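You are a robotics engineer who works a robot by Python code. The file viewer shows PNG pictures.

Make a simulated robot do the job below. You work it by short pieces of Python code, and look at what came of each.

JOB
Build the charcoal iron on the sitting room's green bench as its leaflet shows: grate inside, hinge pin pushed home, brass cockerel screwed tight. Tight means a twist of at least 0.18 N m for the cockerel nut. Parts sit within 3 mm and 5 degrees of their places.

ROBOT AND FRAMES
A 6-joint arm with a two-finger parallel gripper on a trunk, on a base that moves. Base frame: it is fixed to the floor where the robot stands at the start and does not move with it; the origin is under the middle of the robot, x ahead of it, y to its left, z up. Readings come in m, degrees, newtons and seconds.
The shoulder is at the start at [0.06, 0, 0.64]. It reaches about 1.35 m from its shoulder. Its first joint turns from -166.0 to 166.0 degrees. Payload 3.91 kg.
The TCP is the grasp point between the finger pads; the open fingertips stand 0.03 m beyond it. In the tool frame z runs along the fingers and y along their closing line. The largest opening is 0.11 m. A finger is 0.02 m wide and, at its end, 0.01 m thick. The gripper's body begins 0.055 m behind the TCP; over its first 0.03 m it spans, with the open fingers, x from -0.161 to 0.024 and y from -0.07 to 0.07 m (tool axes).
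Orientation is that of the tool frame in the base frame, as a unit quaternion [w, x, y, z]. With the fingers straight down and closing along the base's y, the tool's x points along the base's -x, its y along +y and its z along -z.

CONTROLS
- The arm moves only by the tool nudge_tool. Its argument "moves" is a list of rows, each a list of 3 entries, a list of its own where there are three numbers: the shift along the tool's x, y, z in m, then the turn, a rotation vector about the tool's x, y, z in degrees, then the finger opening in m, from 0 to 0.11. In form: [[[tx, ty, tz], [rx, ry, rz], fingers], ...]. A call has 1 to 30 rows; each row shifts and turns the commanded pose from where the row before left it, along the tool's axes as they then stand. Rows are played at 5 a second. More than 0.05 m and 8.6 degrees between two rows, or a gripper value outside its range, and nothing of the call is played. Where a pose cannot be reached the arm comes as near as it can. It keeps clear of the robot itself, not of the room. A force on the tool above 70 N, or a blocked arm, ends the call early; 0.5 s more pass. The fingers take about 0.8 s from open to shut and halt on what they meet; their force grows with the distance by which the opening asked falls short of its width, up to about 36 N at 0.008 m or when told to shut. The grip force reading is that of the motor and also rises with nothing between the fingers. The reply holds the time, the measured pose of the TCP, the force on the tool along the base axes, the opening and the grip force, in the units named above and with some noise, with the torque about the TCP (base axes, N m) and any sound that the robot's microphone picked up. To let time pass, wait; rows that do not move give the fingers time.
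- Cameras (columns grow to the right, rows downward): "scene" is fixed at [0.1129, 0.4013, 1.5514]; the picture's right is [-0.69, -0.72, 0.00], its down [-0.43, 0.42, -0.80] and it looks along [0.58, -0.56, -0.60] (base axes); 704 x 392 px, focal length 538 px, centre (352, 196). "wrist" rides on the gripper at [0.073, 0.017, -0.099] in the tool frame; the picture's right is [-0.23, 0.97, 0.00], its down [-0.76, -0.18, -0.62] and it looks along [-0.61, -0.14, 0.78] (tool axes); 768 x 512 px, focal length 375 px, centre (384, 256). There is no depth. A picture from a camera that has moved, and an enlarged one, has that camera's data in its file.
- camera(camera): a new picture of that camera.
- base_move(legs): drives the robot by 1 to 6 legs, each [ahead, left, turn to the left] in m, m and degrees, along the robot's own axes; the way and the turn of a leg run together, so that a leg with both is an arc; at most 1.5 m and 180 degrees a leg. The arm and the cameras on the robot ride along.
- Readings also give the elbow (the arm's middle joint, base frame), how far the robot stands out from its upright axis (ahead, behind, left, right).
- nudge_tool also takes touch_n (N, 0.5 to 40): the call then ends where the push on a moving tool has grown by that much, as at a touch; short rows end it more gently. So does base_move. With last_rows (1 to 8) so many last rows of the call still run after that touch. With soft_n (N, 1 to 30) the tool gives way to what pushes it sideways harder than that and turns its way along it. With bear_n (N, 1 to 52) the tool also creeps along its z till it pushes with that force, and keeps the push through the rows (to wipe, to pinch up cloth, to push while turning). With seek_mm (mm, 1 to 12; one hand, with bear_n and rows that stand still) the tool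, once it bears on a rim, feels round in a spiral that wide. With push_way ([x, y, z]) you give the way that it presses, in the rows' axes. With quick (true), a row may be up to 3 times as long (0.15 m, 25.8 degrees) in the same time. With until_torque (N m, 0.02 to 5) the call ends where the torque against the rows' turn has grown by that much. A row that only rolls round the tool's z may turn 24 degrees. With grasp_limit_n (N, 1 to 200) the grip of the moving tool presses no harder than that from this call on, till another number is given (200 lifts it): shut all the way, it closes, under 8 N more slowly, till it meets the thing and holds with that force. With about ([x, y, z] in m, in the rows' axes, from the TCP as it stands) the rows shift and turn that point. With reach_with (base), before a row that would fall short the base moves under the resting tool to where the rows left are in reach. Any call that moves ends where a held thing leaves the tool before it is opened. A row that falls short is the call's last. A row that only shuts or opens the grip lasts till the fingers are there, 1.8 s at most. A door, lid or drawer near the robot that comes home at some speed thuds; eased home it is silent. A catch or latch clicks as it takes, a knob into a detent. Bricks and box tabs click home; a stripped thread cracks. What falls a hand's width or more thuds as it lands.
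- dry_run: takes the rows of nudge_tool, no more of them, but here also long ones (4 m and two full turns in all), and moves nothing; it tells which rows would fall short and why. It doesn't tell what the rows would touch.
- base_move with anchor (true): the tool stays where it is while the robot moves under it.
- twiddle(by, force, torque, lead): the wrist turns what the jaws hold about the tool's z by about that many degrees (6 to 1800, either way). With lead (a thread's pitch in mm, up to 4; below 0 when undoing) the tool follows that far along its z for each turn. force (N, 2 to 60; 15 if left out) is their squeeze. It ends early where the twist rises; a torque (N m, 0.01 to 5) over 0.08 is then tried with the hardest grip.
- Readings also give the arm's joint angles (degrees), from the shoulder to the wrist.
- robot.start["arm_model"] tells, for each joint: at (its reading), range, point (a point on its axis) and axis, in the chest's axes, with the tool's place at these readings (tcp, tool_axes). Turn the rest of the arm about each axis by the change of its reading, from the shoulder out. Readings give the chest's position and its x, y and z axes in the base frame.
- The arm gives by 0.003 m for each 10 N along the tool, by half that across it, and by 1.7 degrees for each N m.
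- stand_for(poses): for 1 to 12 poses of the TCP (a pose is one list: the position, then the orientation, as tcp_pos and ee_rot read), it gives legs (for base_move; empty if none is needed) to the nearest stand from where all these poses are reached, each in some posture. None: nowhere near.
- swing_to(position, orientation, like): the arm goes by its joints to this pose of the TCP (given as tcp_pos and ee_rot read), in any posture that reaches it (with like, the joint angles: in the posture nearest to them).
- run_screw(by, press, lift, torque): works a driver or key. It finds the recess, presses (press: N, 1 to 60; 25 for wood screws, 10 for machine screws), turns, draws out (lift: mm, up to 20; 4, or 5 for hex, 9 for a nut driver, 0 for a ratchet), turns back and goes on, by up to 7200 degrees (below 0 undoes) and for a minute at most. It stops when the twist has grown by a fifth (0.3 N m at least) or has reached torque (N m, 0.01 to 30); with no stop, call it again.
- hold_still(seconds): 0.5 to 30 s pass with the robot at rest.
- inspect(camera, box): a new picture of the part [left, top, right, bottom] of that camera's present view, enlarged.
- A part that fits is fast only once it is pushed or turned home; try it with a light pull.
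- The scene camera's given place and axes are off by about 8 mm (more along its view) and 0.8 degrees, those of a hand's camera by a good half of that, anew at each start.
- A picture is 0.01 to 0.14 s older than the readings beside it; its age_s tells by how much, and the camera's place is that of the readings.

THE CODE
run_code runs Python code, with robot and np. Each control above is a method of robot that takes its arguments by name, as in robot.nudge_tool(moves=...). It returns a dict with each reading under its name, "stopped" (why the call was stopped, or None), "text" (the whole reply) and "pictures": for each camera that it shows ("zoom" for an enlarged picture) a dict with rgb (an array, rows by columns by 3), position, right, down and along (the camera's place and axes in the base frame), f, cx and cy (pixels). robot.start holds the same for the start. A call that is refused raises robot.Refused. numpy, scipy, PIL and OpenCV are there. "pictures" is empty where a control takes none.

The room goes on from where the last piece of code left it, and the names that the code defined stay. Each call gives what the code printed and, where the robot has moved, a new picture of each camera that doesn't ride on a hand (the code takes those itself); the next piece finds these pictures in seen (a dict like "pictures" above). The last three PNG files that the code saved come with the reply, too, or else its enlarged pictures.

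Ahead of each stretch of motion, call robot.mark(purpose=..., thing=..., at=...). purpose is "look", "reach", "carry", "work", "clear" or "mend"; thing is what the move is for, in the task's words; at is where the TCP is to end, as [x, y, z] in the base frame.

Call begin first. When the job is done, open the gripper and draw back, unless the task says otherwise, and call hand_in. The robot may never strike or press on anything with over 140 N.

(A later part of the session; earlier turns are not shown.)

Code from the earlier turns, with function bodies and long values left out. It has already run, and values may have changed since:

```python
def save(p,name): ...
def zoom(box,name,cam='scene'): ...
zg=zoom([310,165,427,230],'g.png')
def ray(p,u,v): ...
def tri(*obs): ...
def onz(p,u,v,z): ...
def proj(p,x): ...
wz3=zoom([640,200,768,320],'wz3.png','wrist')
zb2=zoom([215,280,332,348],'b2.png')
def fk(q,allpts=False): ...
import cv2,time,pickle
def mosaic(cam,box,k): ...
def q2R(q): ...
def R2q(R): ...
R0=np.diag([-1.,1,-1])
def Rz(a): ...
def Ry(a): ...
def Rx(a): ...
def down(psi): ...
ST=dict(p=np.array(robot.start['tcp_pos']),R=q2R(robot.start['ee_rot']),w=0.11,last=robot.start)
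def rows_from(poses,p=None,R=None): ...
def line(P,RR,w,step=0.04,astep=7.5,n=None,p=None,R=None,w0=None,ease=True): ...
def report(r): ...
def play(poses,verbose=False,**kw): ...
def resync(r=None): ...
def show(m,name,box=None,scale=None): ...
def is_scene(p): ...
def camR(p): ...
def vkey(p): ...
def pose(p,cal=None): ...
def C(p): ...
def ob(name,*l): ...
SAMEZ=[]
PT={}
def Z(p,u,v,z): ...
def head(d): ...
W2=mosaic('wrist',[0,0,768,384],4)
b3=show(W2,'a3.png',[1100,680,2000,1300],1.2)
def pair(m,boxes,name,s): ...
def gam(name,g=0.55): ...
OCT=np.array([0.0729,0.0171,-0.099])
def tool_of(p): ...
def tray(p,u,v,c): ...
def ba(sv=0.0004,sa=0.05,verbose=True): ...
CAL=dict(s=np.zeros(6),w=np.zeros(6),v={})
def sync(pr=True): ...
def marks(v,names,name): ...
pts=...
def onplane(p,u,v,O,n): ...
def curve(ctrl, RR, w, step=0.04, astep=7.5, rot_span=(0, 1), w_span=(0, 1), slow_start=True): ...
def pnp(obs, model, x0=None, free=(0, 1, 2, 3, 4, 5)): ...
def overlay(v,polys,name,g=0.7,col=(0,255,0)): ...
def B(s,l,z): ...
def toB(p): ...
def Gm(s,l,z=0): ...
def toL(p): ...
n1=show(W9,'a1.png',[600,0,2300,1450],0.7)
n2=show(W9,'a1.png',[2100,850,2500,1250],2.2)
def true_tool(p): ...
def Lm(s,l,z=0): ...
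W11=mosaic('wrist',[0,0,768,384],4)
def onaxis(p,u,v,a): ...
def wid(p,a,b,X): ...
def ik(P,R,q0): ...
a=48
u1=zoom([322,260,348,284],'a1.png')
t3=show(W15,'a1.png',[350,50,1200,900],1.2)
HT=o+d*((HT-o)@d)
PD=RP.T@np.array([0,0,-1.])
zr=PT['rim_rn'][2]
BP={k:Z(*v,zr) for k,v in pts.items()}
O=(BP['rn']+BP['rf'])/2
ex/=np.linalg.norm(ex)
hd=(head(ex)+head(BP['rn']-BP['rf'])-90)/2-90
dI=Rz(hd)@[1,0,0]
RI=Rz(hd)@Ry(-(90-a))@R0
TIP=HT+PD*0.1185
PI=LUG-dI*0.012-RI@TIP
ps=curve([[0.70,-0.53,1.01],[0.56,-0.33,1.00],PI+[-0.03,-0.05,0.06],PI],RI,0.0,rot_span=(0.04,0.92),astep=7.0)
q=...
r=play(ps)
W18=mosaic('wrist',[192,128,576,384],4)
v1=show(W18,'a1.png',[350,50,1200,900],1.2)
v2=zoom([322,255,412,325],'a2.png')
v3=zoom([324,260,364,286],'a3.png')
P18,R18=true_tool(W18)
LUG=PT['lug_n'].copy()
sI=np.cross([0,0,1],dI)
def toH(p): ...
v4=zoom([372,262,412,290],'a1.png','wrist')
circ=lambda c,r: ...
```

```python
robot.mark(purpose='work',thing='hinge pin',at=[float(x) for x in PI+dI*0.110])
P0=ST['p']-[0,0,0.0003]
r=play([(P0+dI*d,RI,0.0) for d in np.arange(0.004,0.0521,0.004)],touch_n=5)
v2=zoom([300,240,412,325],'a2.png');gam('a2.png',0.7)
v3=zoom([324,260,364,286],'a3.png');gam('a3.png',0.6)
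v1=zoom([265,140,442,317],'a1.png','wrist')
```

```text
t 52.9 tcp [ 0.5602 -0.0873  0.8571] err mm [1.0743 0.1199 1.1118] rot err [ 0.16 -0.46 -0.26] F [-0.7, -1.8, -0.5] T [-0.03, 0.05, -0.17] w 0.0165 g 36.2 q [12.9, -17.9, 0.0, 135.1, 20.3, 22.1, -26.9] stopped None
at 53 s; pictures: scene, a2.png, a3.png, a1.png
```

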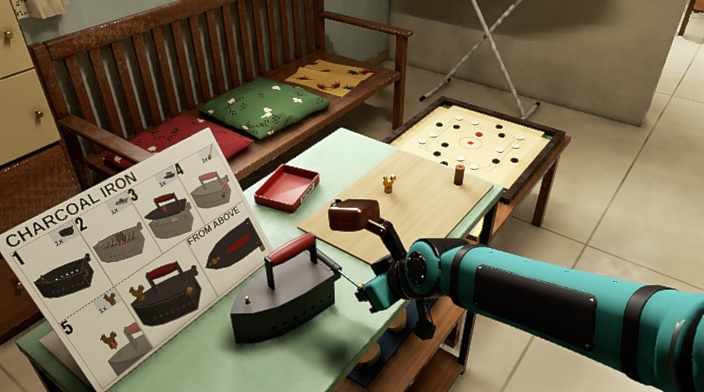

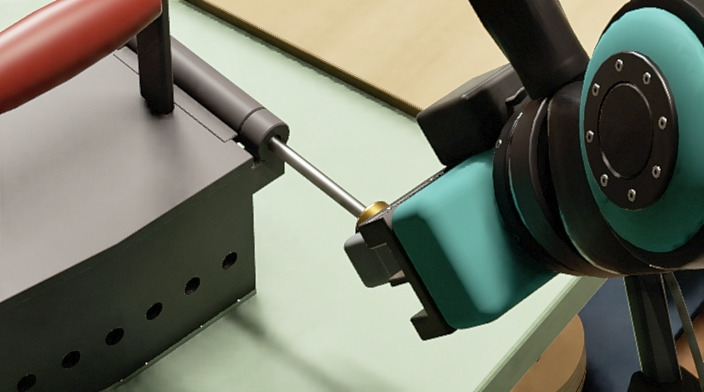

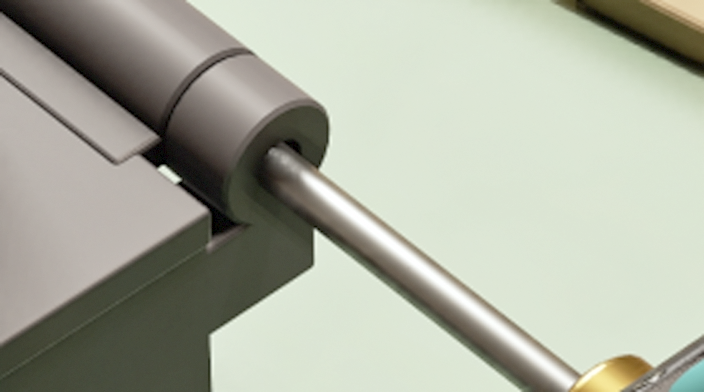

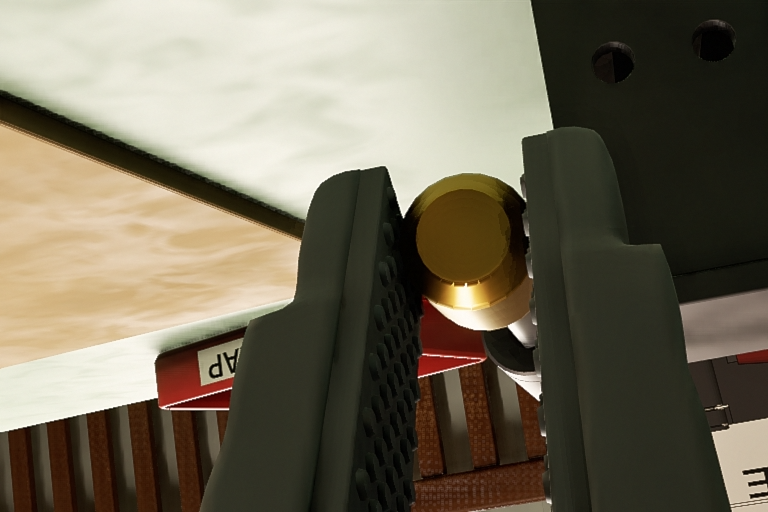

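```python
P1=ST['p']-sI*0.0005-[0,0,0.0003]
r=play([(P1+dI*d,RI,0.0) for d in np.arange(0.004,0.0641,0.004)],touch_n=6)
v2=zoom([290,235,402,320],'a2.png');gam('a2.png',0.7)
v3=zoom([324,260,364,286],'a3.png');gam('a3.png',0.6)
v1=zoom([265,140,442,317],'a1.png','wrist');gam('a1.png',0.6)
Pn,Rn=tool_of(v1);print('head underside',toH(Pn+Rn@(HT+PD*0.02)))
```

```text
t 56.6 tcp [ 0.6178 -0.0904  0.8545] err mm [-5.28   -0.5099 -1.1882] rot err [ 0.14 -0.46  0.1 ] F [0.8, -2.2, 0.0] T [-0.07, -0.09, -0.03] w 0.0165 g 35.6 q [11.6, -11.9, 0.0, 130.4, 19.7, 20.5, -25.9] stopped stopped in row 16: the force on the tool changed by as much as was asked; the commanded pose now lies on the row's line, as far along as the tool got
clock: 56.6
tcp_pos: [0.6178, -0.0904, 0.8545]
ee_rot: [0.362, 0.014, 0.932, -0.004]
force: [0.8, -2.2, 0.0]
wrist_torque: [-0.07, -0.09, -0.03]
width: 0.0165
grasp_force: 35.6
joint angles: [11.6, -11.9, 0.0, 130.4, 19.7, 20.5, -25.9]
elbow: [-0.0179, 0.0162, 1.2288]
joints allow a turn about the tool's z of: [200.0, -150.0]
robot x, y, heading: [-0.0025, -0.0013, 0.4]
stands out: [0.691, 0.305, 0.305, 0.305]
chest position: [0.0618, -0.001, 0.6405]
chest axes: [[1.0, -0.0001, -0.002], [0.0001, 1.0, 0.0004], [0.002, -0.0004, 1.0]]
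stopped in row 16: the force on the tool changed by as much as was asked; the commanded pose now lies on the row's line, as far along as the tool got
head underside [0.56 0.41 1.46]
at 57 s; pictures: scene, a2.png, a3.png, a1.png
```

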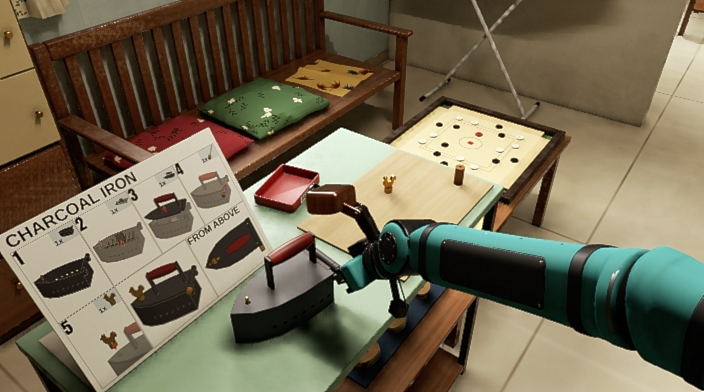

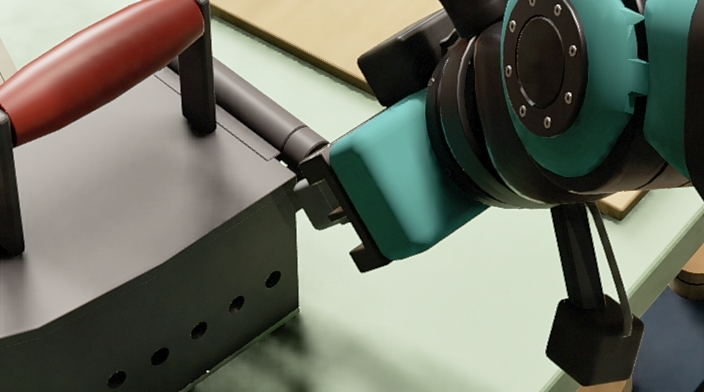

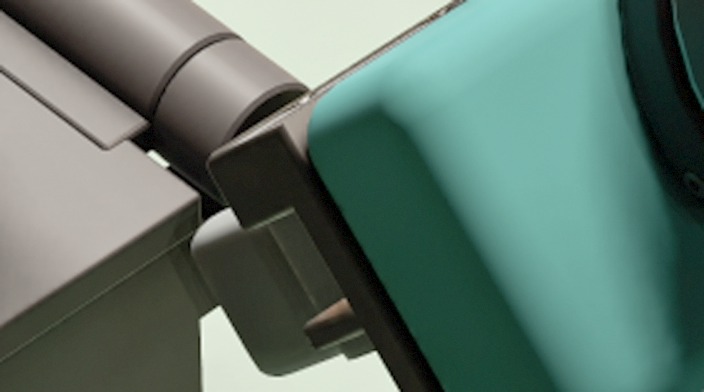

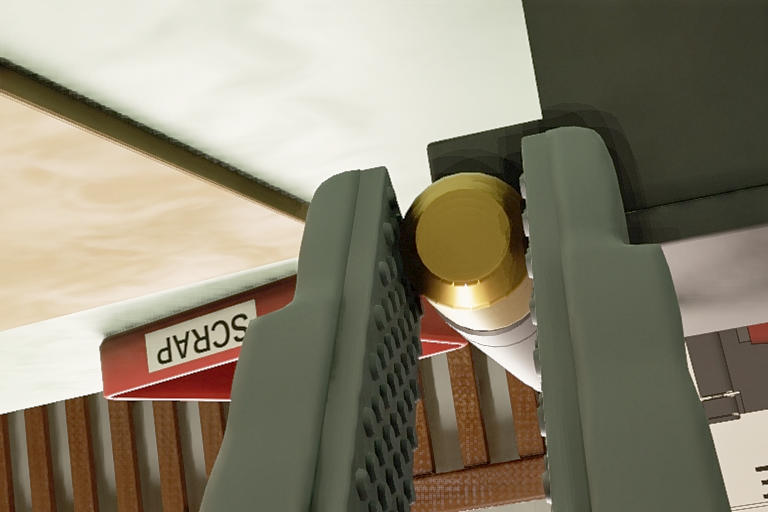

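```python
x1=zoom([350,225,410,275],'a1.png','wrist');gam('a1.png',0.8)
x2=zoom([226,290,260,322],'a2.png');gam('a2.png',0.55)
x3=zoom([322,260,348,284],'a3.png');gam('a3.png',0.55)
print(x1['f'])
```

```text
3837.5
at 57 s; pictures: a1.png, a2.png, a3.png
```

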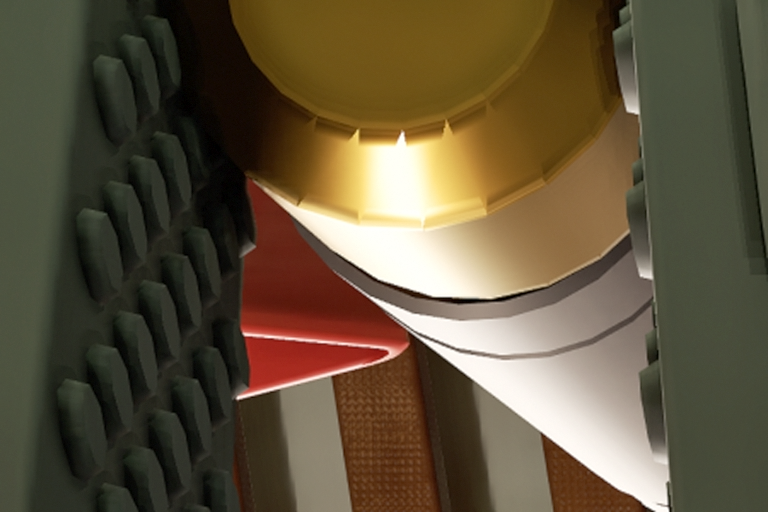

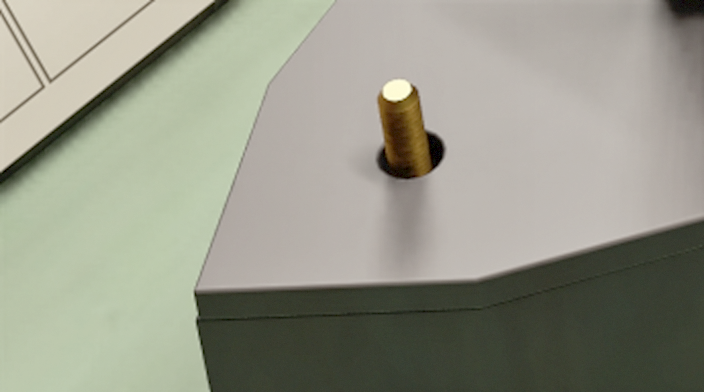

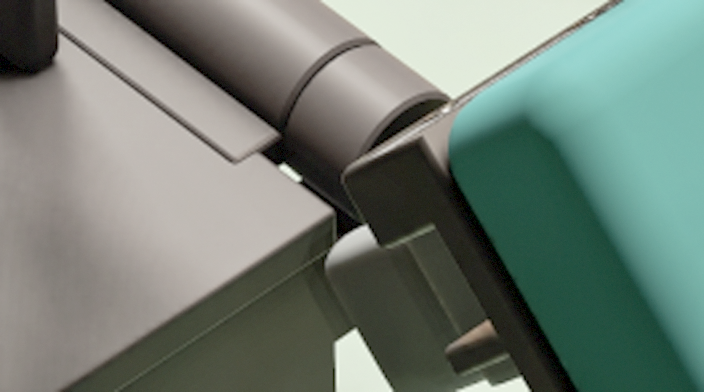

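```python
ST['p']=np.array([0.6175,-0.0902,0.8556])
P=ST['p']-sI*0.0005
r=play([(P+dI*0.001,RI,0.0),(P+dI*0.002,RI,0.0),(P+dI*0.002,RI,0.0),(P+dI*0.002,RI,0.0),(P+dI*0.002,RI,0.0)],verbose=True)
x1b=zoom([350,225,410,275],'a1.png','wrist');gam('a1.png',0.8)
x3b=zoom([322,260,348,284],'a3.png');gam('a3.png',0.55)
print(tool_of(x1b)[0],tool_of(x1)[0])
```

```text
t 57.7 tcp [ 0.6182 -0.0895  0.8581] err mm [-1.2837  1.2613  2.5   ] rot err [ 0.25 -0.31  0.14] F [-0.6, -1.9, 1.6] T [0.0, 0.0, 0.05] w 0.0165 g 35.7 q [11.7, -11.8, 0.0, 130.3, 19.9, 20.7, -26.0] stopped None
clock: 57.7
tcp_pos: [0.6182, -0.0895, 0.8581]
ee_rot: [0.361, 0.014, 0.933, -0.003]
force: [-0.6, -1.9, 1.6]
mean force: [-0.79, -0.75, 0.48]
wrist_torque: [0.0, 0.0, 0.05]
width: 0.0165
grasp_force: 35.7
joint angles: [11.7, -11.8, 0.0, 130.3, 19.9, 20.7, -26.0]
elbow: [-0.0178, 0.0122, 1.2308]
joints allow a turn about the tool's z of: [200.0, -150.0]
robot x, y, heading: [-0.0026, -0.0013, 0.4]
stands out: [0.692, 0.305, 0.305, 0.305]
chest position: [0.0617, -0.0008, 0.6405]
chest axes: [[1.0, 0.0, -0.0019], [0.0, 1.0, 0.0003], [0.0019, -0.0003, 1.0]]
[ 0.6172 -0.0903  0.8542] [ 0.6181 -0.0889  0.857 ]
at 58 s; pictures: scene, a1.png, a3.png
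```

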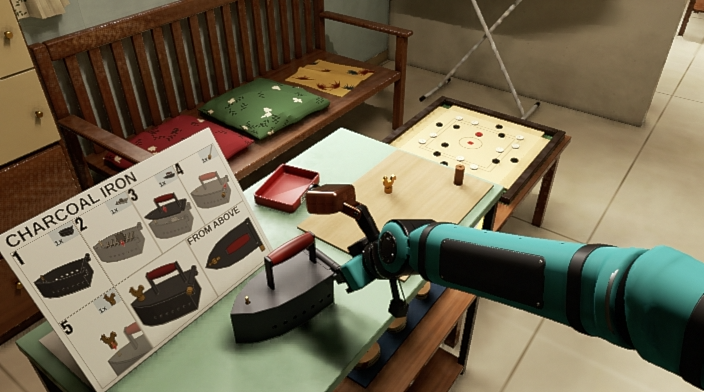

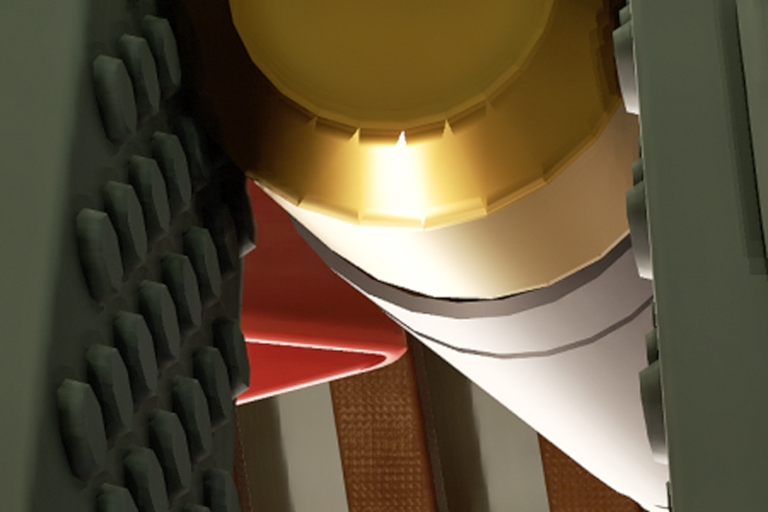

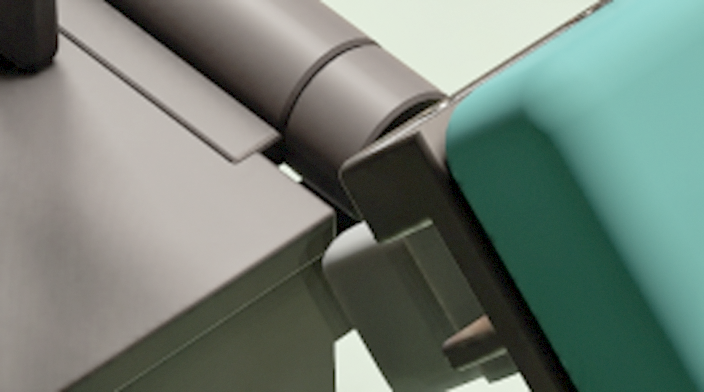

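```python
P=ST['p'].copy()
r=play([(P+dI*0.00125,RI,0.0)]+[(P+dI*0.0025,RI,0.0)]*4,verbose=True)
x1c=zoom([350,225,410,275],'a1.png','wrist');gam('a1.png',0.8)
x3c=zoom([322,260,348,284],'a3.png');gam('a3.png',0.55)
print(tool_of(x1c)[0])
```

```text
t 58.8 tcp [ 0.6187 -0.0908  0.8566] err mm [-3.2825  0.0383  1.    ] rot err [ 0.25 -0.1   0.14] F [-1.1, -0.3, -1.2] T [0.01, 0.04, 0.14] w 0.0165 g 35.5 q [11.7, -11.7, 0.0, 130.1, 19.7, 21.0, -25.8] stopped None
clock: 58.8
tcp_pos: [0.6187, -0.0908, 0.8566]
ee_rot: [0.359, 0.014, 0.933, -0.003]
force: [-1.1, -0.3, -1.2]
mean force: [-0.71, -0.37, -1.59]
wrist_torque: [0.01, 0.04, 0.14]
width: 0.0165
grasp_force: 35.5
joint angles: [11.7, -11.7, 0.0, 130.1, 19.7, 21.0, -25.8]
elbow: [-0.0112, 0.0103, 1.2305]
joints allow a turn about the tool's z of: [200.0, -150.0]
robot x, y, heading: [-0.0026, -0.0013, 0.4]
stands out: [0.694, 0.305, 0.305, 0.305]
chest position: [0.0618, -0.0009, 0.6404]
chest axes: [[1.0, 0.0, -0.002], [0.0, 1.0, 0.0003], [0.002, -0.0003, 1.0]]
[ 0.6205 -0.0901  0.8562]
at 59 s; pictures: scene, a1.png, a3.png
```

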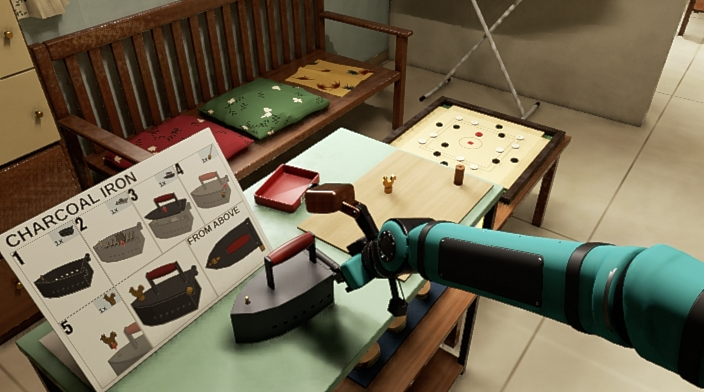

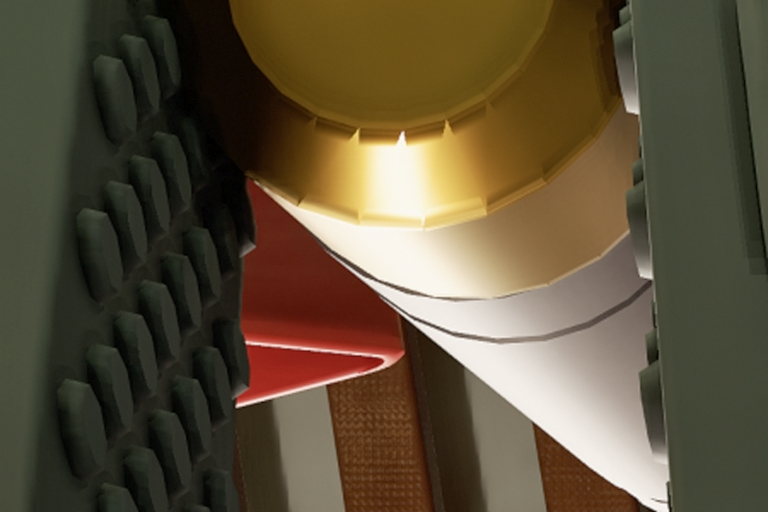

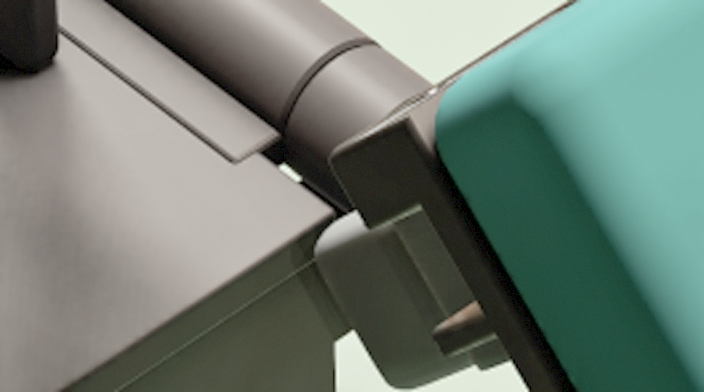

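```python
P=ST['p'].copy()
r=play([(P+dI*0.0015,RI,0.0)]*4,verbose=True)
x1d=zoom([350,225,410,275],'a1.png','wrist');gam('a1.png',0.8)
x3d=zoom([322,260,348,284],'a3.png');gam('a3.png',0.55)
print(tool_of(x1d)[0])
```

```text
t 59.7 tcp [ 0.6198 -0.0905  0.8572] err mm [-3.6818  0.3845  1.6   ] rot err [ 0.25 -0.1   0.14] F [-6.6, -2.6, -1.2] T [-0.04, 0.09, 0.05] w 0.0165 g 36.3 q [11.6, -11.6, 0.0, 130.0, 19.5, 20.8, -25.6] stopped None
clock: 59.7
tcp_pos: [0.6198, -0.0905, 0.8572]
ee_rot: [0.359, 0.014, 0.933, -0.003]
force: [-6.6, -2.6, -1.2]
mean force: [-4.57, -2.12, -0.78]
wrist_torque: [-0.04, 0.09, 0.05]
width: 0.0165
grasp_force: 36.3
joint angles: [11.6, -11.6, 0.0, 130.0, 19.5, 20.8, -25.6]
elbow: [-0.011, 0.0149, 1.2288]
joints allow a turn about the tool's z of: [200.0, -150.0]
robot x, y, heading: [-0.0027, -0.0013, 0.4]
stands out: [0.695, 0.305, 0.305, 0.305]
chest position: [0.0614, -0.001, 0.6405]
chest axes: [[1.0, -0.0001, -0.0016], [0.0001, 1.0, 0.0004], [0.0016, -0.0004, 1.0]]
[ 0.62   -0.0892  0.8552]
at 60 s; pictures: scene, a1.png, a3.png
```

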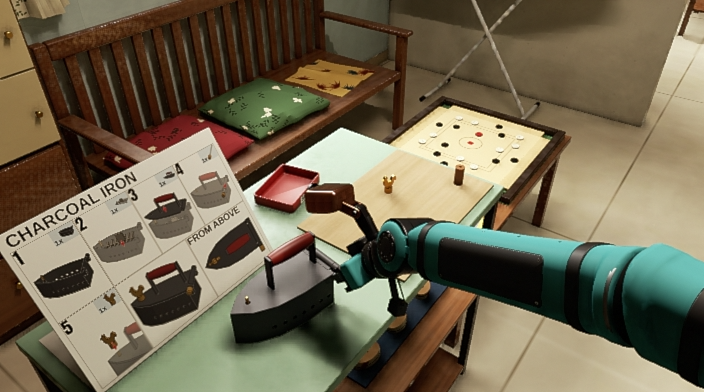

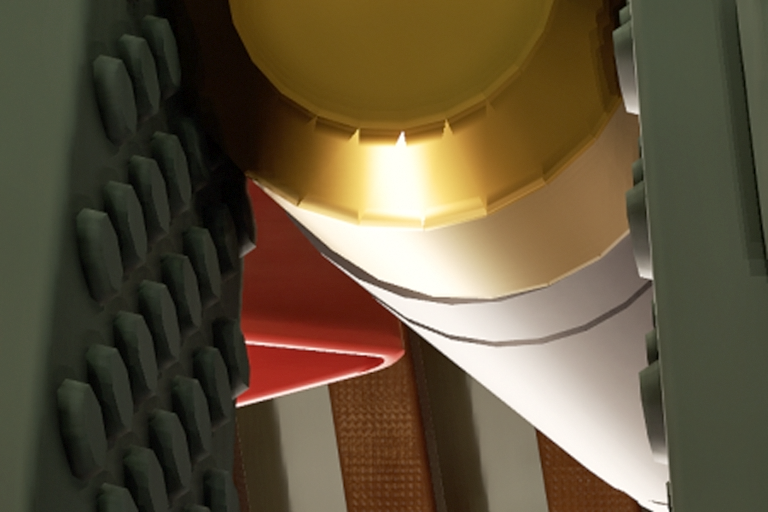

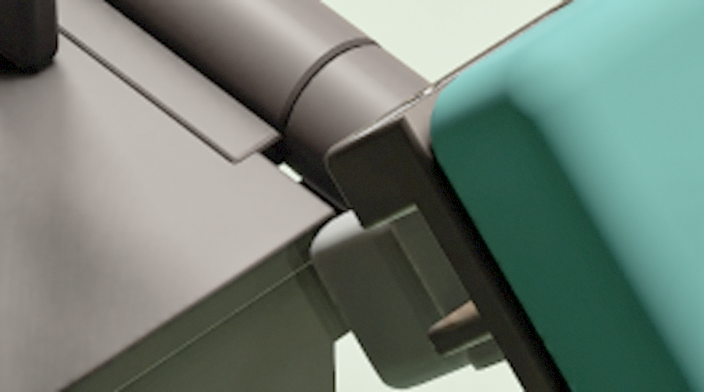

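```python
robot.mark(purpose='clear',thing='hinge pin',at=[0.585,-0.10,0.90])
P=ST['p']-dI*0.001
r=play([(P,RI,0.034),(P-dI*0.002,RI,0.036),(P-RI[:,2]*0.015,RI,0.036),(P-RI[:,2]*0.04,RI,0.036),(P-RI[:,2]*0.055+[0,-0.008,0.004],RI,0.036)])
y1=zoom([322,260,358,288],'a3.png');gam('a3.png',0.6)
y2=zoom([300,130,470,260],'a1.png','wrist');gam('a1.png',0.7)
y3=zoom([222,235,360,345],'a2.png');gam('a2.png',0.7)
```

```text
t 61.7 tcp [ 0.584  -0.0973  0.9013] err mm [-1.6975  0.4206  0.827 ] rot err [ 0.15 -0.09  0.1 ] F [0.0, 0.9, -0.3] T [0.0, -0.02, 0.0] w 0.0365 g 0.1 q [13.6, -16.8, 0.0, 129.1, 18.1, 27.3, -25.0] stopped None
at 62 s; pictures: scene, a3.png, a1.png, a2.png
```

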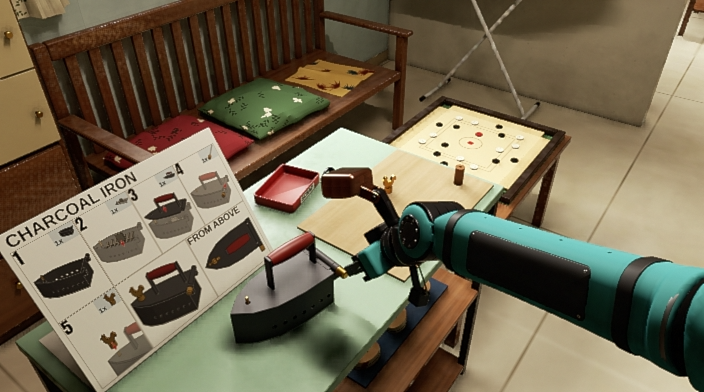

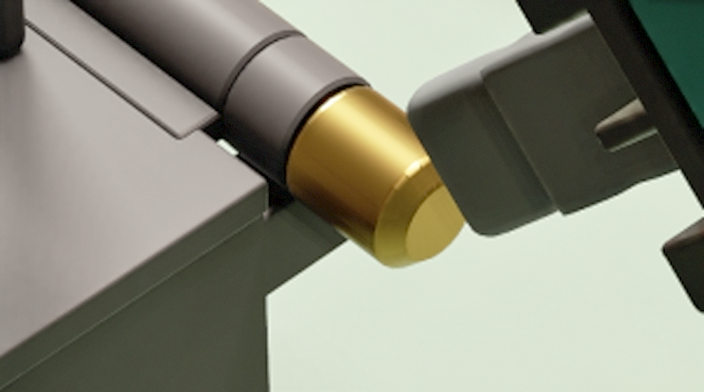

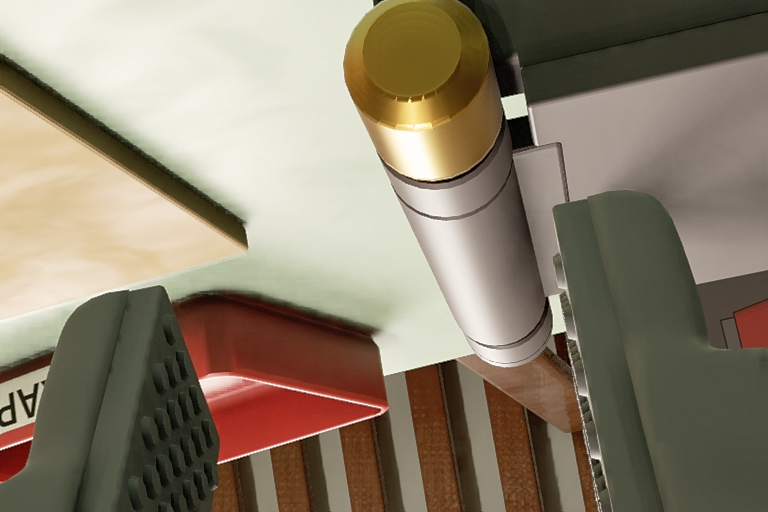

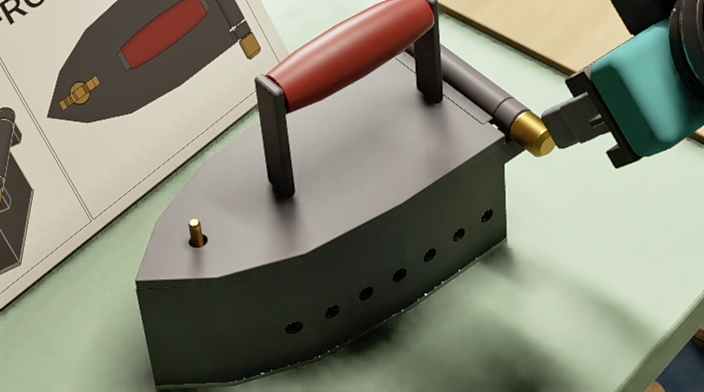

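```python
y4=zoom([331,264,352,281],'a1.png');gam('a1.png',0.6)
y5=zoom([370,150,430,195],'a2.png','wrist');gam('a2.png',0.7)
y6=show(W11,'a3.png',[480,400,700,600],4.5)
# iron's new pose: turn about the stud
print('lid corner before',toH(Z(u1,347,232,0.8397)),'after',toH(Z(x3d,335,213,0.8397)),toH(Z(y1,268,180,0.8397)))
print('hf before',toH(Z(u1,246,178,0.840)),'after',toH(Z(y1,180,140,0.840)))
print('head top (scene, on the axis height)',toH(Z(y1,437,222,LUG[2]-0.0004)),toH(onplane(y1,437,222,LUG-sI*0.0008,sI)))
print('two views',tri((C(y1),437,222),(C(y2),412,45)),toH(tri((C(y1),437,222),(C(y2),412,45))[0]))
```

```text
lid corner before [-1.74 12.79  0.38] after [ 1.56 11.75  0.38] [ 1.88 11.31  0.38]
hf before [12.76 15.72  0.68] after [15.37 15.1   0.68]
head top (scene, on the axis height) [-18.66  -0.32  -0.4 ] [-18.13  -0.8   -1.11]
two views (array([ 0.6308, -0.0914,  0.8375]), [0.5, 0.5]) [-17.18  -1.86  -1.8 ]
at 62 s; pictures: a1.png, a2.png, a3.png
```

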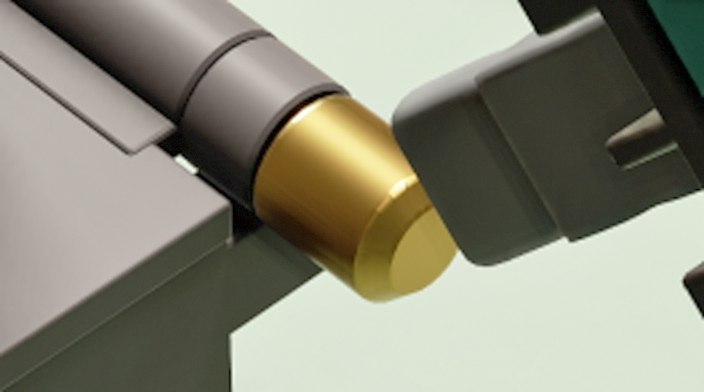

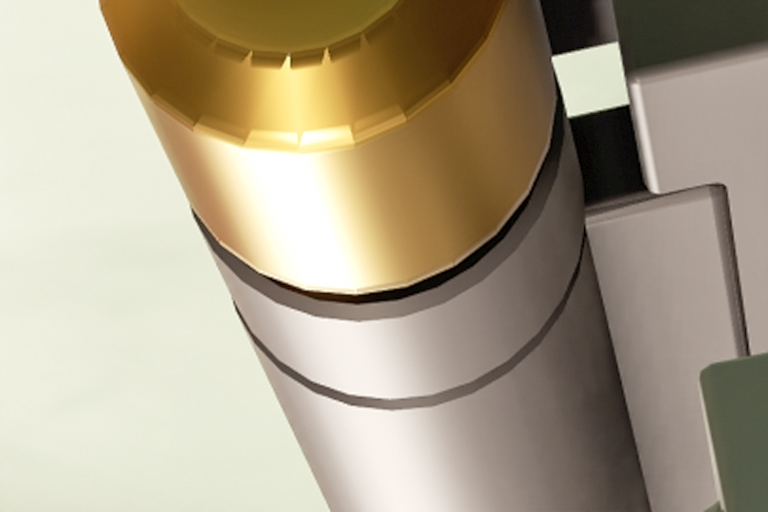

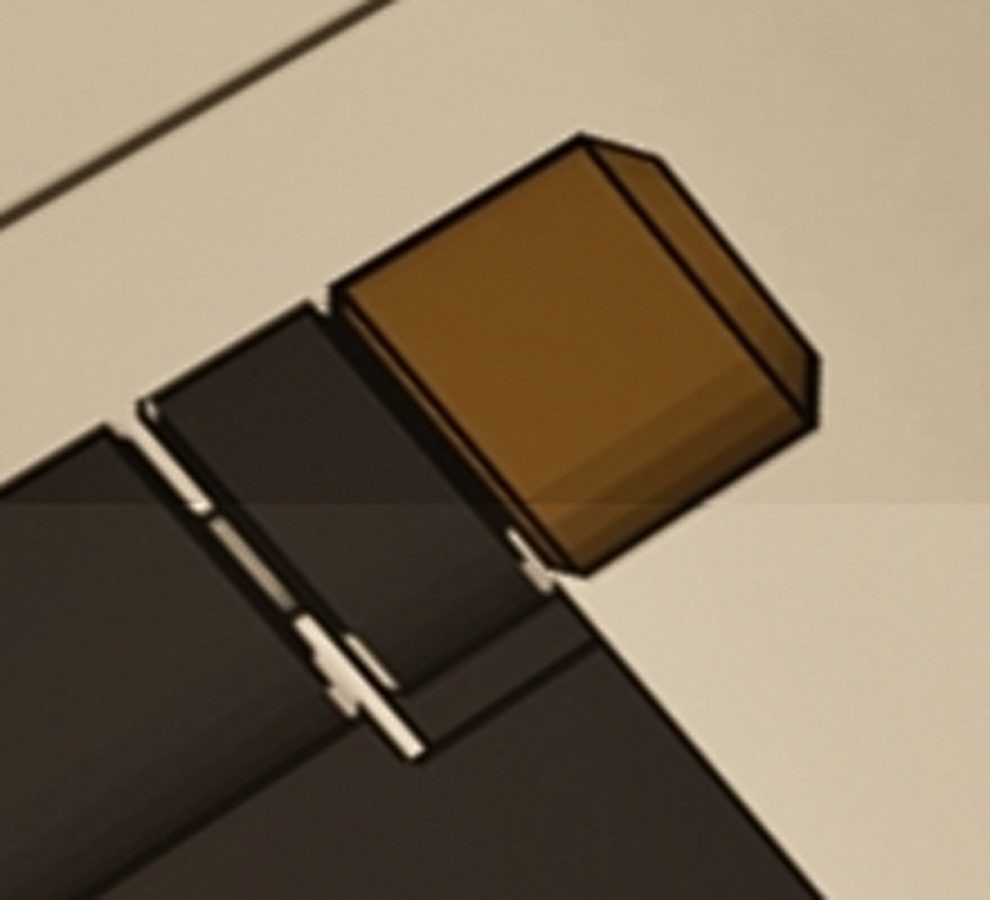

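```python
LP=np.array([PT[k] for k in ('lf_in','lf_out','lf_tip','lf_v3','lf_v2','lf_u2')]);c=LP.mean(0);n=np.linalg.svd(LP-c)[2][2]
L=lambda p,u,v:onplane(p,u,v,c,n)
pW11=show(W11,'tmp.png',[400,0,2400,1500],0.6)
tip=L(pW11,334,709);v2n=L(pW11,304,553);v2f=L(pW11,175,681);rc=L(y6,594,640)
e1_=tip-(v2n+v2f)/2;e1_/=np.linalg.norm(e1_);e2_=np.cross(n,e1_);e2_*=np.sign((v2n-v2f)@e2_)
sc_=195/((tip-rc)@e1_);print('scale',sc_)
D=lambda p:np.array([195+(p-tip)@e1_*sc_,(p-tip)@e2_*sc_]).round(2)
print(D(v2n),D(v2f),D(rc))
for nm,uv in dict(lug_out=(310,303),lug_in=(143,405),bar_end=(125,437),head_c0=(334,290),head_c0b=(585,576),head_c1=(583,137),head_c1b=(817,425),head_top=(658,158),head_topb=(820,357)).items(): print(nm,D(L(y6,*uv)))
y7=zoom([322,260,348,284],'a1.png');gam('a1.png',0.55)
ga=cv2.cvtColor(u1['rgb'],cv2.COLOR_RGB2GRAY).astype(np.float32);gb=cv2.cvtColor(y7['rgb'],cv2.COLOR_RGB2GRAY).astype(np.float32)
for (x0,y0,x1_,y1_) in ((290,45,400,110),(215,130,300,185),(325,300,365,385)):
    m=cv2.matchTemplate(gb,ga[y0:y1_,x0:x1_],cv2.TM_CCOEFF_NORMED);j,i=np.unravel_index(m.argmax(),m.shape);print(i-x0,j-y0,m.max())
```

```text
scale 1575.8525924886708
[124.57  43.2 ] [125.8 -43.2] [ 0.   49.17]
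lug_out [-20.86  49.13]
lug_in [-20.8   37.91]
bar_end [-19.97  35.94]
head_c0 [-20.8   50.71]
head_c0b [-2.87 51.25]
head_c1 [-20.93  68.28]
head_c1b [-2.92 68.41]
head_top [-18.21  71.12]
head_topb [-5.7  71.27]
-13 -16 0.9949497
-12 -16 0.9949052
-11 -17 0.9986105
at 62 s; pictures: tmp.png, a1.png
```

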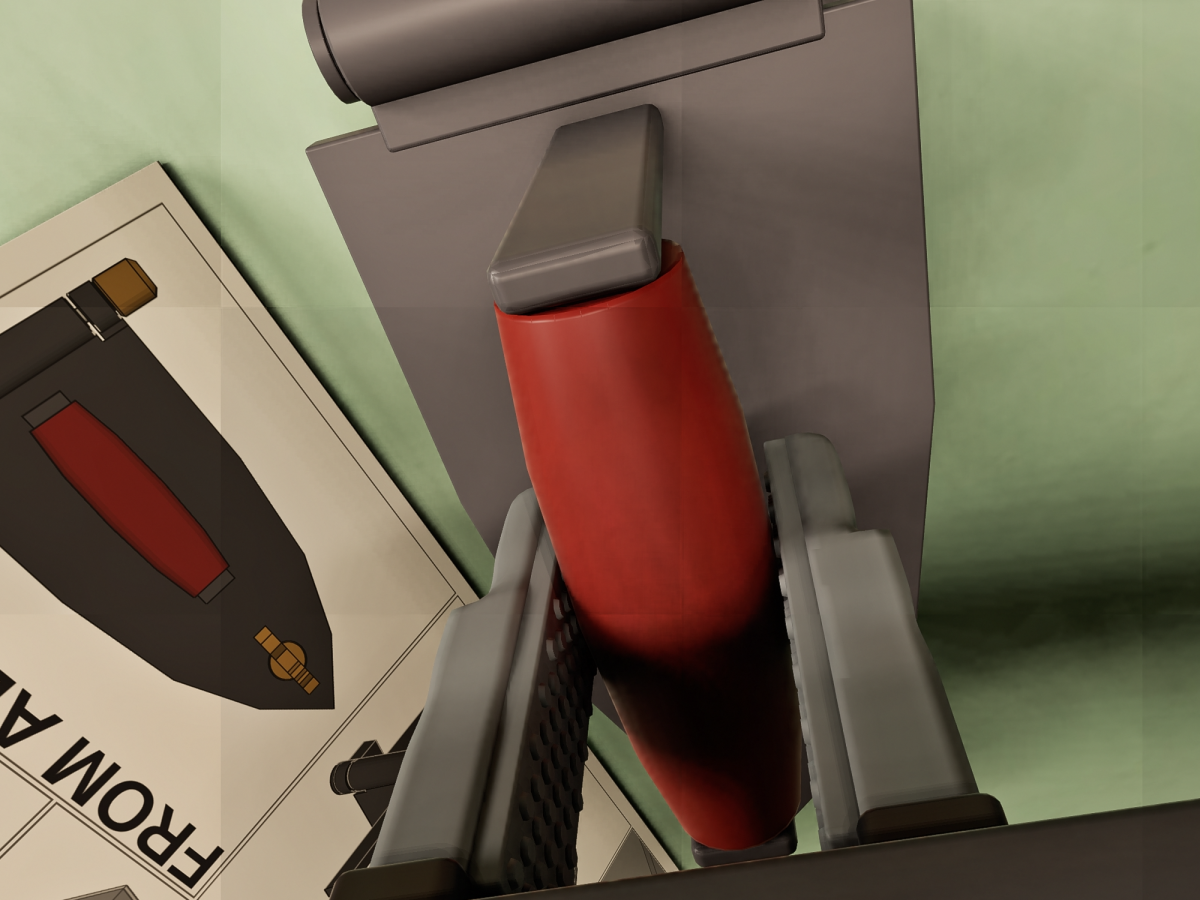

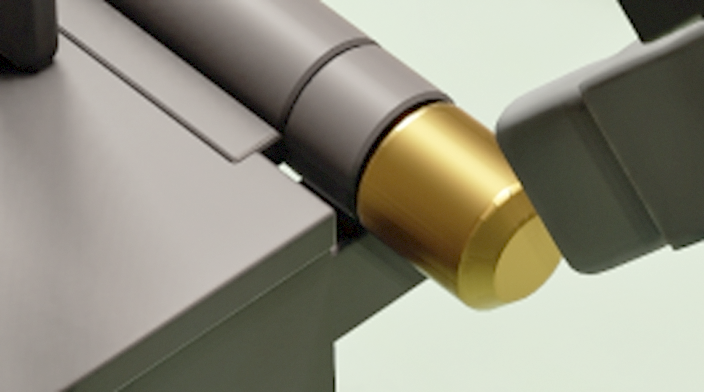

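```python
h0=Z(y7,406,161,LUG[2]);print('lug now',toH(h0),'head top',toH(Z(y7,529,260,LUG[2]-0.0005)))
ob('c_tail',(zg,501,63),(b3,535,653),(n2,325,662))
ob('c_beak',(zg,439,92),(b3,568,497),(n2,516,347))
ob('c_val',(zg,477,97),(n2,334,456))
ba(sv=0.0008,sa=0.1,verbose=['c_'])
print('heading',head(PT['c_beak']-PT['c_tail']))
def axis_from(*views):
    A=[];b=[]
    for p,l,r_ in views:
        o,d1=ray(C(p),*l);_,d2=ray(C(p),*r_)
        a1_=np.arctan2(d1[1],d1[0]);a2_=np.arctan2(d2[1],d2[0]);m=(a1_+a2_)/2;nn=np.array([-np.sin(m),np.cos(m)]);A.append(nn);b.append(nn@o[:2])
    x=np.linalg.lstsq(np.array(A),np.array(b),rcond=None)[0]
    for p,l,r_ in views:
        o,d1=ray(C(p),*l);_,d2=ray(C(p),*r_);print('  dia',2000*np.linalg.norm(x-o[:2])*np.sin(abs(np.arctan2(d1[1],d1[0])-np.arctan2(d2[1],d2[0]))/2))
    print('  res',(np.array(A)@x-b)*1000);return x
CA=axis_from((zg,(447.5,150),(496,150)),(b3,(485,440),(606,440)),(n2,(118,305),(345,197)));print(CA)
CAx=np.r_[CA,0]
print('base top',onaxis(b3,546,472,CAx),onaxis(zg,472,138,CAx))
cz=zoom([378,172,400,197],'a1.png')
cz2=show(W2,'a2.png',[1430,960,1680,1270],3.2)
cz3=zoom([236,292,258,310],'a3.png')
```

```text
lug now [ 2.66 -0.26  0.  ] head top [-18.85  -0.13  -0.5 ]
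cost 158.4 dof 163 finger [-0.3725 -0.1362 -0.596  -0.1181]
scene [ 1.6  6.2 -0.4] [0.59 0.31 0.55] wrist [-1.2 -5.   1.2] [-0.03  0.55 -0.13] sd [0.2 0.6 0.7] [0.1  0.08 0.07]
  view [ 0.303 -0.419  1.168] [-0.28 -0.15  0.8 ] [ 0.014 -0.04  -0.043]
  view [ 0.388 -0.065  0.882] [-0.01 -0.08  0.24] [ 0.    -0.016 -0.007]
  view [ 0.576 -0.303  1.102] [ 0.54 -0.78 -0.52] [ 0.029 -0.02   0.009]
  view [ 0.679 -0.093  1.031] [ 0.59 -0.04  0.19] [-0.02  -0.014 -0.003]
  view [ 0.681 -0.096  1.043] [0.26 0.26 0.65] [ 0.028 -0.043  0.065]
  view [ 0.69  -0.255  1.005] [0.73 0.52 0.35] [-0.086  0.063  0.008]
  view [ 0.701 -0.526  1.017] [-0.19  0.11 -0.27] [ 0.025  0.009 -0.026]
  view [ 0.703 -0.492  1.045] [-0.7  -0.09 -0.02] [-0.001  0.033 -0.002]
  view [0.714 0.033 1.018] [-0.28 -0.99 -1.02] [ 0.046  0.017 -0.04 ]
  view [0.719 0.066 1.01 ] [ 0.18  0.56 -0.24] [ 0.045 -0.003  0.024]
  view [ 0.821 -0.232  1.008] [-0.29 -0.35  0.05] [ 0.135 -0.028  0.124]
  view [ 0.824 -0.234  0.916] [-0.47  1.   -0.11] [-0.101 -0.022 -0.078]
g_sp7a [ 0.8239 -0.3508  0.78  ] sd [0.5 0.5 1. ] res [0.95 0.39]
c_tail [ 0.8178 -0.4315  0.8099] sd [0.5 0.8 1.1] res [0.49 0.29 0.2 ]
c_beak [ 0.8231 -0.4009  0.8082] sd [0.5 0.7 1.1] res [0.15 0.09 0.1 ]
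c_val [ 0.8197 -0.4204  0.7978] sd [1.9 2.4 2.8] res [0.04 0.01]
heading 80.24505917296828
  dia 19.869357539924664
  dia 20.06274189409552
  dia 20.056200676933923
  res [-0.0294 -0.0024  0.0313]
[ 0.82  -0.419]
base top (array([ 0.82  , -0.419 ,  0.7811]), np.float64(0.000968065913432184), np.float64(0.2925100062026004)) (array([ 0.8201, -0.419 ,  0.7779]), np.float64(0.13313065502808308), np.float64(1.3313573404538634))
at 62 s; pictures: a1.png, a2.png, a3.png
```

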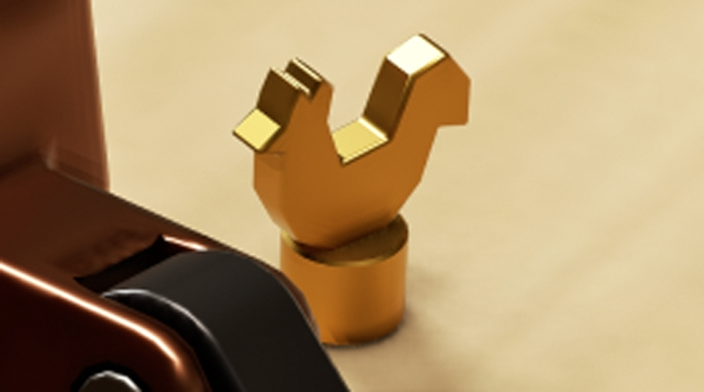

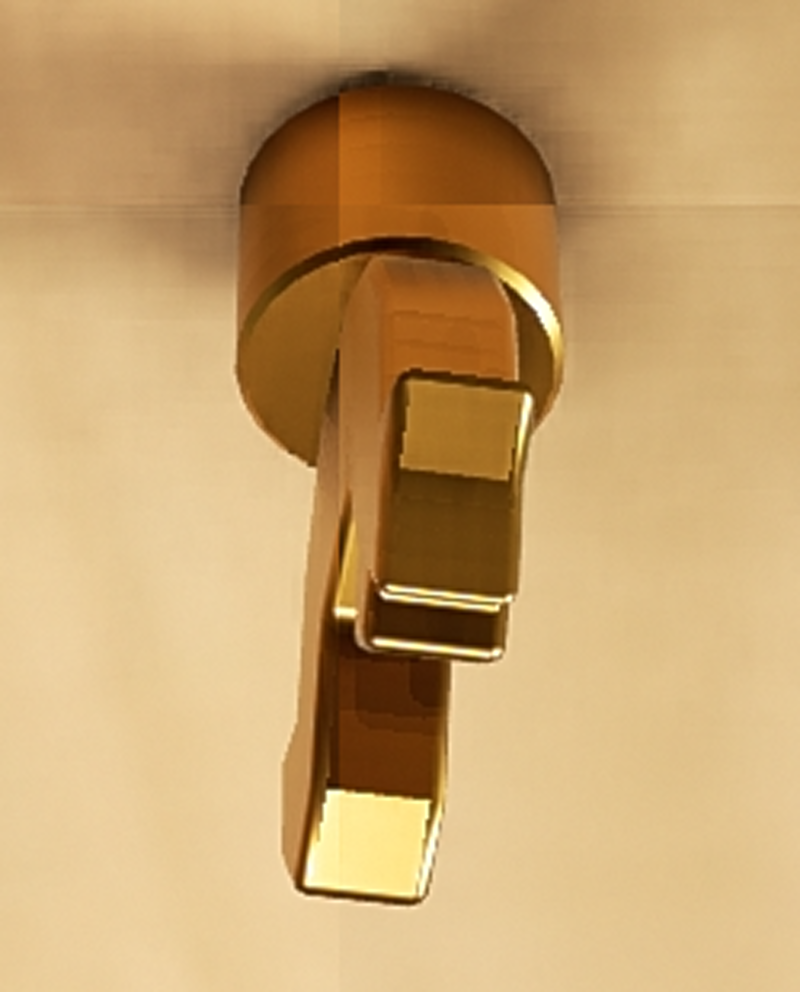

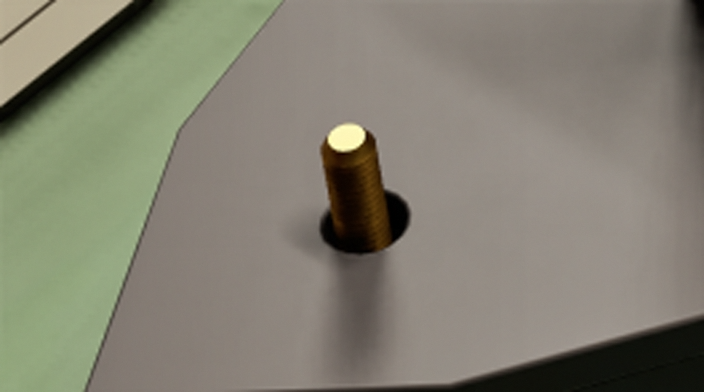

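```python
for uv in ((700,200),(780,203),(841,387),(903,387),(935,450),(960,580),(1019,735)):
    o,d=tray(t3,*uv,CAL['w']);x=o+d*(0.0096-o[0])/d[0];print(uv,'thick',round((x[1]-0.0139)*1000,1),'from tip',round((0.0294-x[2])*1000,1))
for uv in ((1060,710),(1177,900)):
    o,d=tray(n1,*uv,CAL['w']);x=o+d*(0.0096-o[0])/d[0];print(uv,'thick',round((x[1]-0.0274)*1000,1),'from tip',round((0.0294-x[2])*1000,1))
RC=down(80.2);CG=np.array([CA[0],CA[1],0.8135])
ST['p']=np.array([0.5845,-0.0973,0.901])
robot.mark(purpose='reach',thing='brass cockerel',at=[float(x) for x in CG])
ps=curve([[0.575,-0.15,0.95],[0.74,-0.36,0.97],CG+[0,0,0.12],CG+[0,0,0.058]],RC,0.035,rot_span=(0.03,0.88))
q=np.array(r['joint angles'])
for P_,R_,w in ps:
    q,e=ik(P_,R_,q);print(P_.round(3),'tip',(P_+R_@[0,0,0.03]).round(3),'brk',(P_+R_@[-0.165,0,-0.055]).round(3),q.round(0),round(e,3))
print(robot.dry_run(moves=rows_from(ps))['text'])
```

```text
(700, 200) thick 4.2 from tip -0.5
(780, 203) thick 9.9 from tip 2.5
(841, 387) thick 10.6 from tip 27.8
(903, 387) thick 14.4 from tip 29.1
(935, 450) thick 15.0 from tip 36.2
(960, 580) thick 14.0 from tip 48.2
(1019, 735) thick 14.5 from tip 60.4
(1060, 710) thick 13.1 from tip 48.4
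(1177, 900) thick 14.6 from tip 71.8
[ 0.586 -0.112  0.912] tip [ 0.605 -0.112  0.889] brk [ 0.673 -0.112  1.062] [ 16. -16.   0. 128.  20.  29. -29.] 0.0
[ 0.595 -0.138  0.923] tip [ 0.614 -0.138  0.9  ] brk [ 0.689 -0.123  1.069] [ 19. -14.   0. 124.  23.  36. -41.] 0.0
[ 0.609 -0.165  0.932] tip [ 0.626 -0.163  0.907] brk [ 0.707 -0.132  1.072] [ 22. -11.   0. 120.  25.  42. -50.] 0.0
[ 0.625 -0.19   0.937] tip [ 0.641 -0.188  0.912] brk [ 0.725 -0.141  1.071] [ 24.  -8.   0. 116.  24.  47. -58.] 0.0
[ 0.642 -0.216  0.942] tip [ 0.656 -0.212  0.915] brk [ 0.742 -0.15   1.068] [ 26.  -4.   0. 111.  23.  52. -64.] 0.0
[ 0.659 -0.24   0.945] tip [ 0.672 -0.237  0.917] brk [ 0.758 -0.159  1.062] [ 27.  -1.   0. 107.  21.  57. -70.] 0.0
[ 0.678 -0.265  0.946] tip [ 0.689 -0.261  0.918] brk [ 0.772 -0.168  1.055] [ 28.   3.   0. 102.  19.  61. -76.] 0.0
[ 0.697 -0.289  0.946] tip [ 0.706 -0.285  0.918] brk [ 0.785 -0.178  1.047] [ 29.   7.   0.  97.  16.  65. -81.] 0.0
[ 0.717 -0.313  0.945] tip [ 0.724 -0.309  0.916] brk [ 0.796 -0.188  1.037] [ 29.  10.   0.  92.  13.  69. -87.] 0.0
[ 0.737 -0.336  0.942] tip [ 0.742 -0.333  0.913] brk [ 0.806 -0.199  1.025] [ 29.  14.   0.  87.  10.  73. -92.] 0.0
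[ 0.757 -0.358  0.938] tip [ 0.76  -0.356  0.908] brk [ 0.815 -0.211  1.011] [ 29.  18.   0.  83.   7.  76. -97.] 0.0
[ 0.777 -0.379  0.93 ] tip [ 0.779 -0.378  0.9  ] brk [ 0.822 -0.224  0.994] [  29.   21.    0.   78.    4.   79. -102.] 0.0
[ 0.797 -0.399  0.917] tip [ 0.798 -0.399  0.887] brk [ 0.828 -0.237  0.973] [  29.   25.    0.   74.    0.   81. -108.] 0.0
[ 0.817 -0.417  0.891] tip [ 0.817 -0.417  0.861] brk [ 0.845 -0.254  0.946] [  29.   28.    0.   72.   -0.   80. -109.] 0.0
[ 0.82  -0.419  0.872] tip [ 0.82  -0.419  0.842] brk [ 0.848 -0.256  0.927] [  29.   28.    0.   73.   -0.   79. -109.] 0.0
every row is in reach
at 62 s; pictures: scene
```

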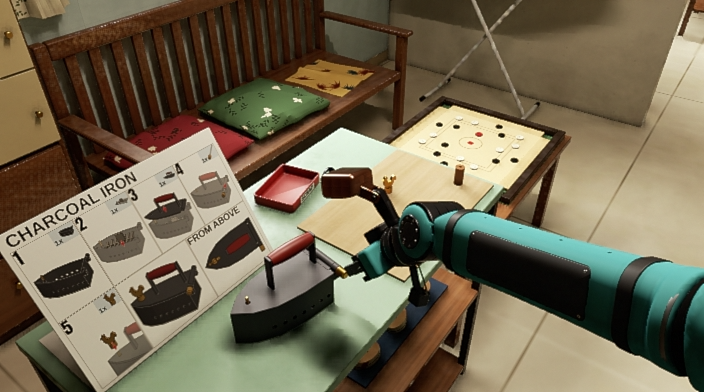

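```python
r=play(ps)
W19=mosaic('wrist',[192,0,576,384],4);print(tool_of(W19)[0])
c5=show(W19,'a1.png',[350,350,1200,1200],1.2)
c6=zoom([365,150,415,200],'a2.png')
```

```text
t 65.8 tcp [ 0.8214 -0.417   0.8707] err mm [ 1.4045  2.0422 -0.8   ] rot err [ 0.07 -0.09  0.07] F [0.5, -0.5, -0.8] T [-0.02, 0.0, 0.0] w 0.0356 g 0.1 q [28.8, 27.7, 0.0, 73.7, 0.3, 78.3, -109.0] stopped None
[ 0.8211 -0.4165  0.8705]
at 66 s; pictures: scene, a1.png, a2.png
```

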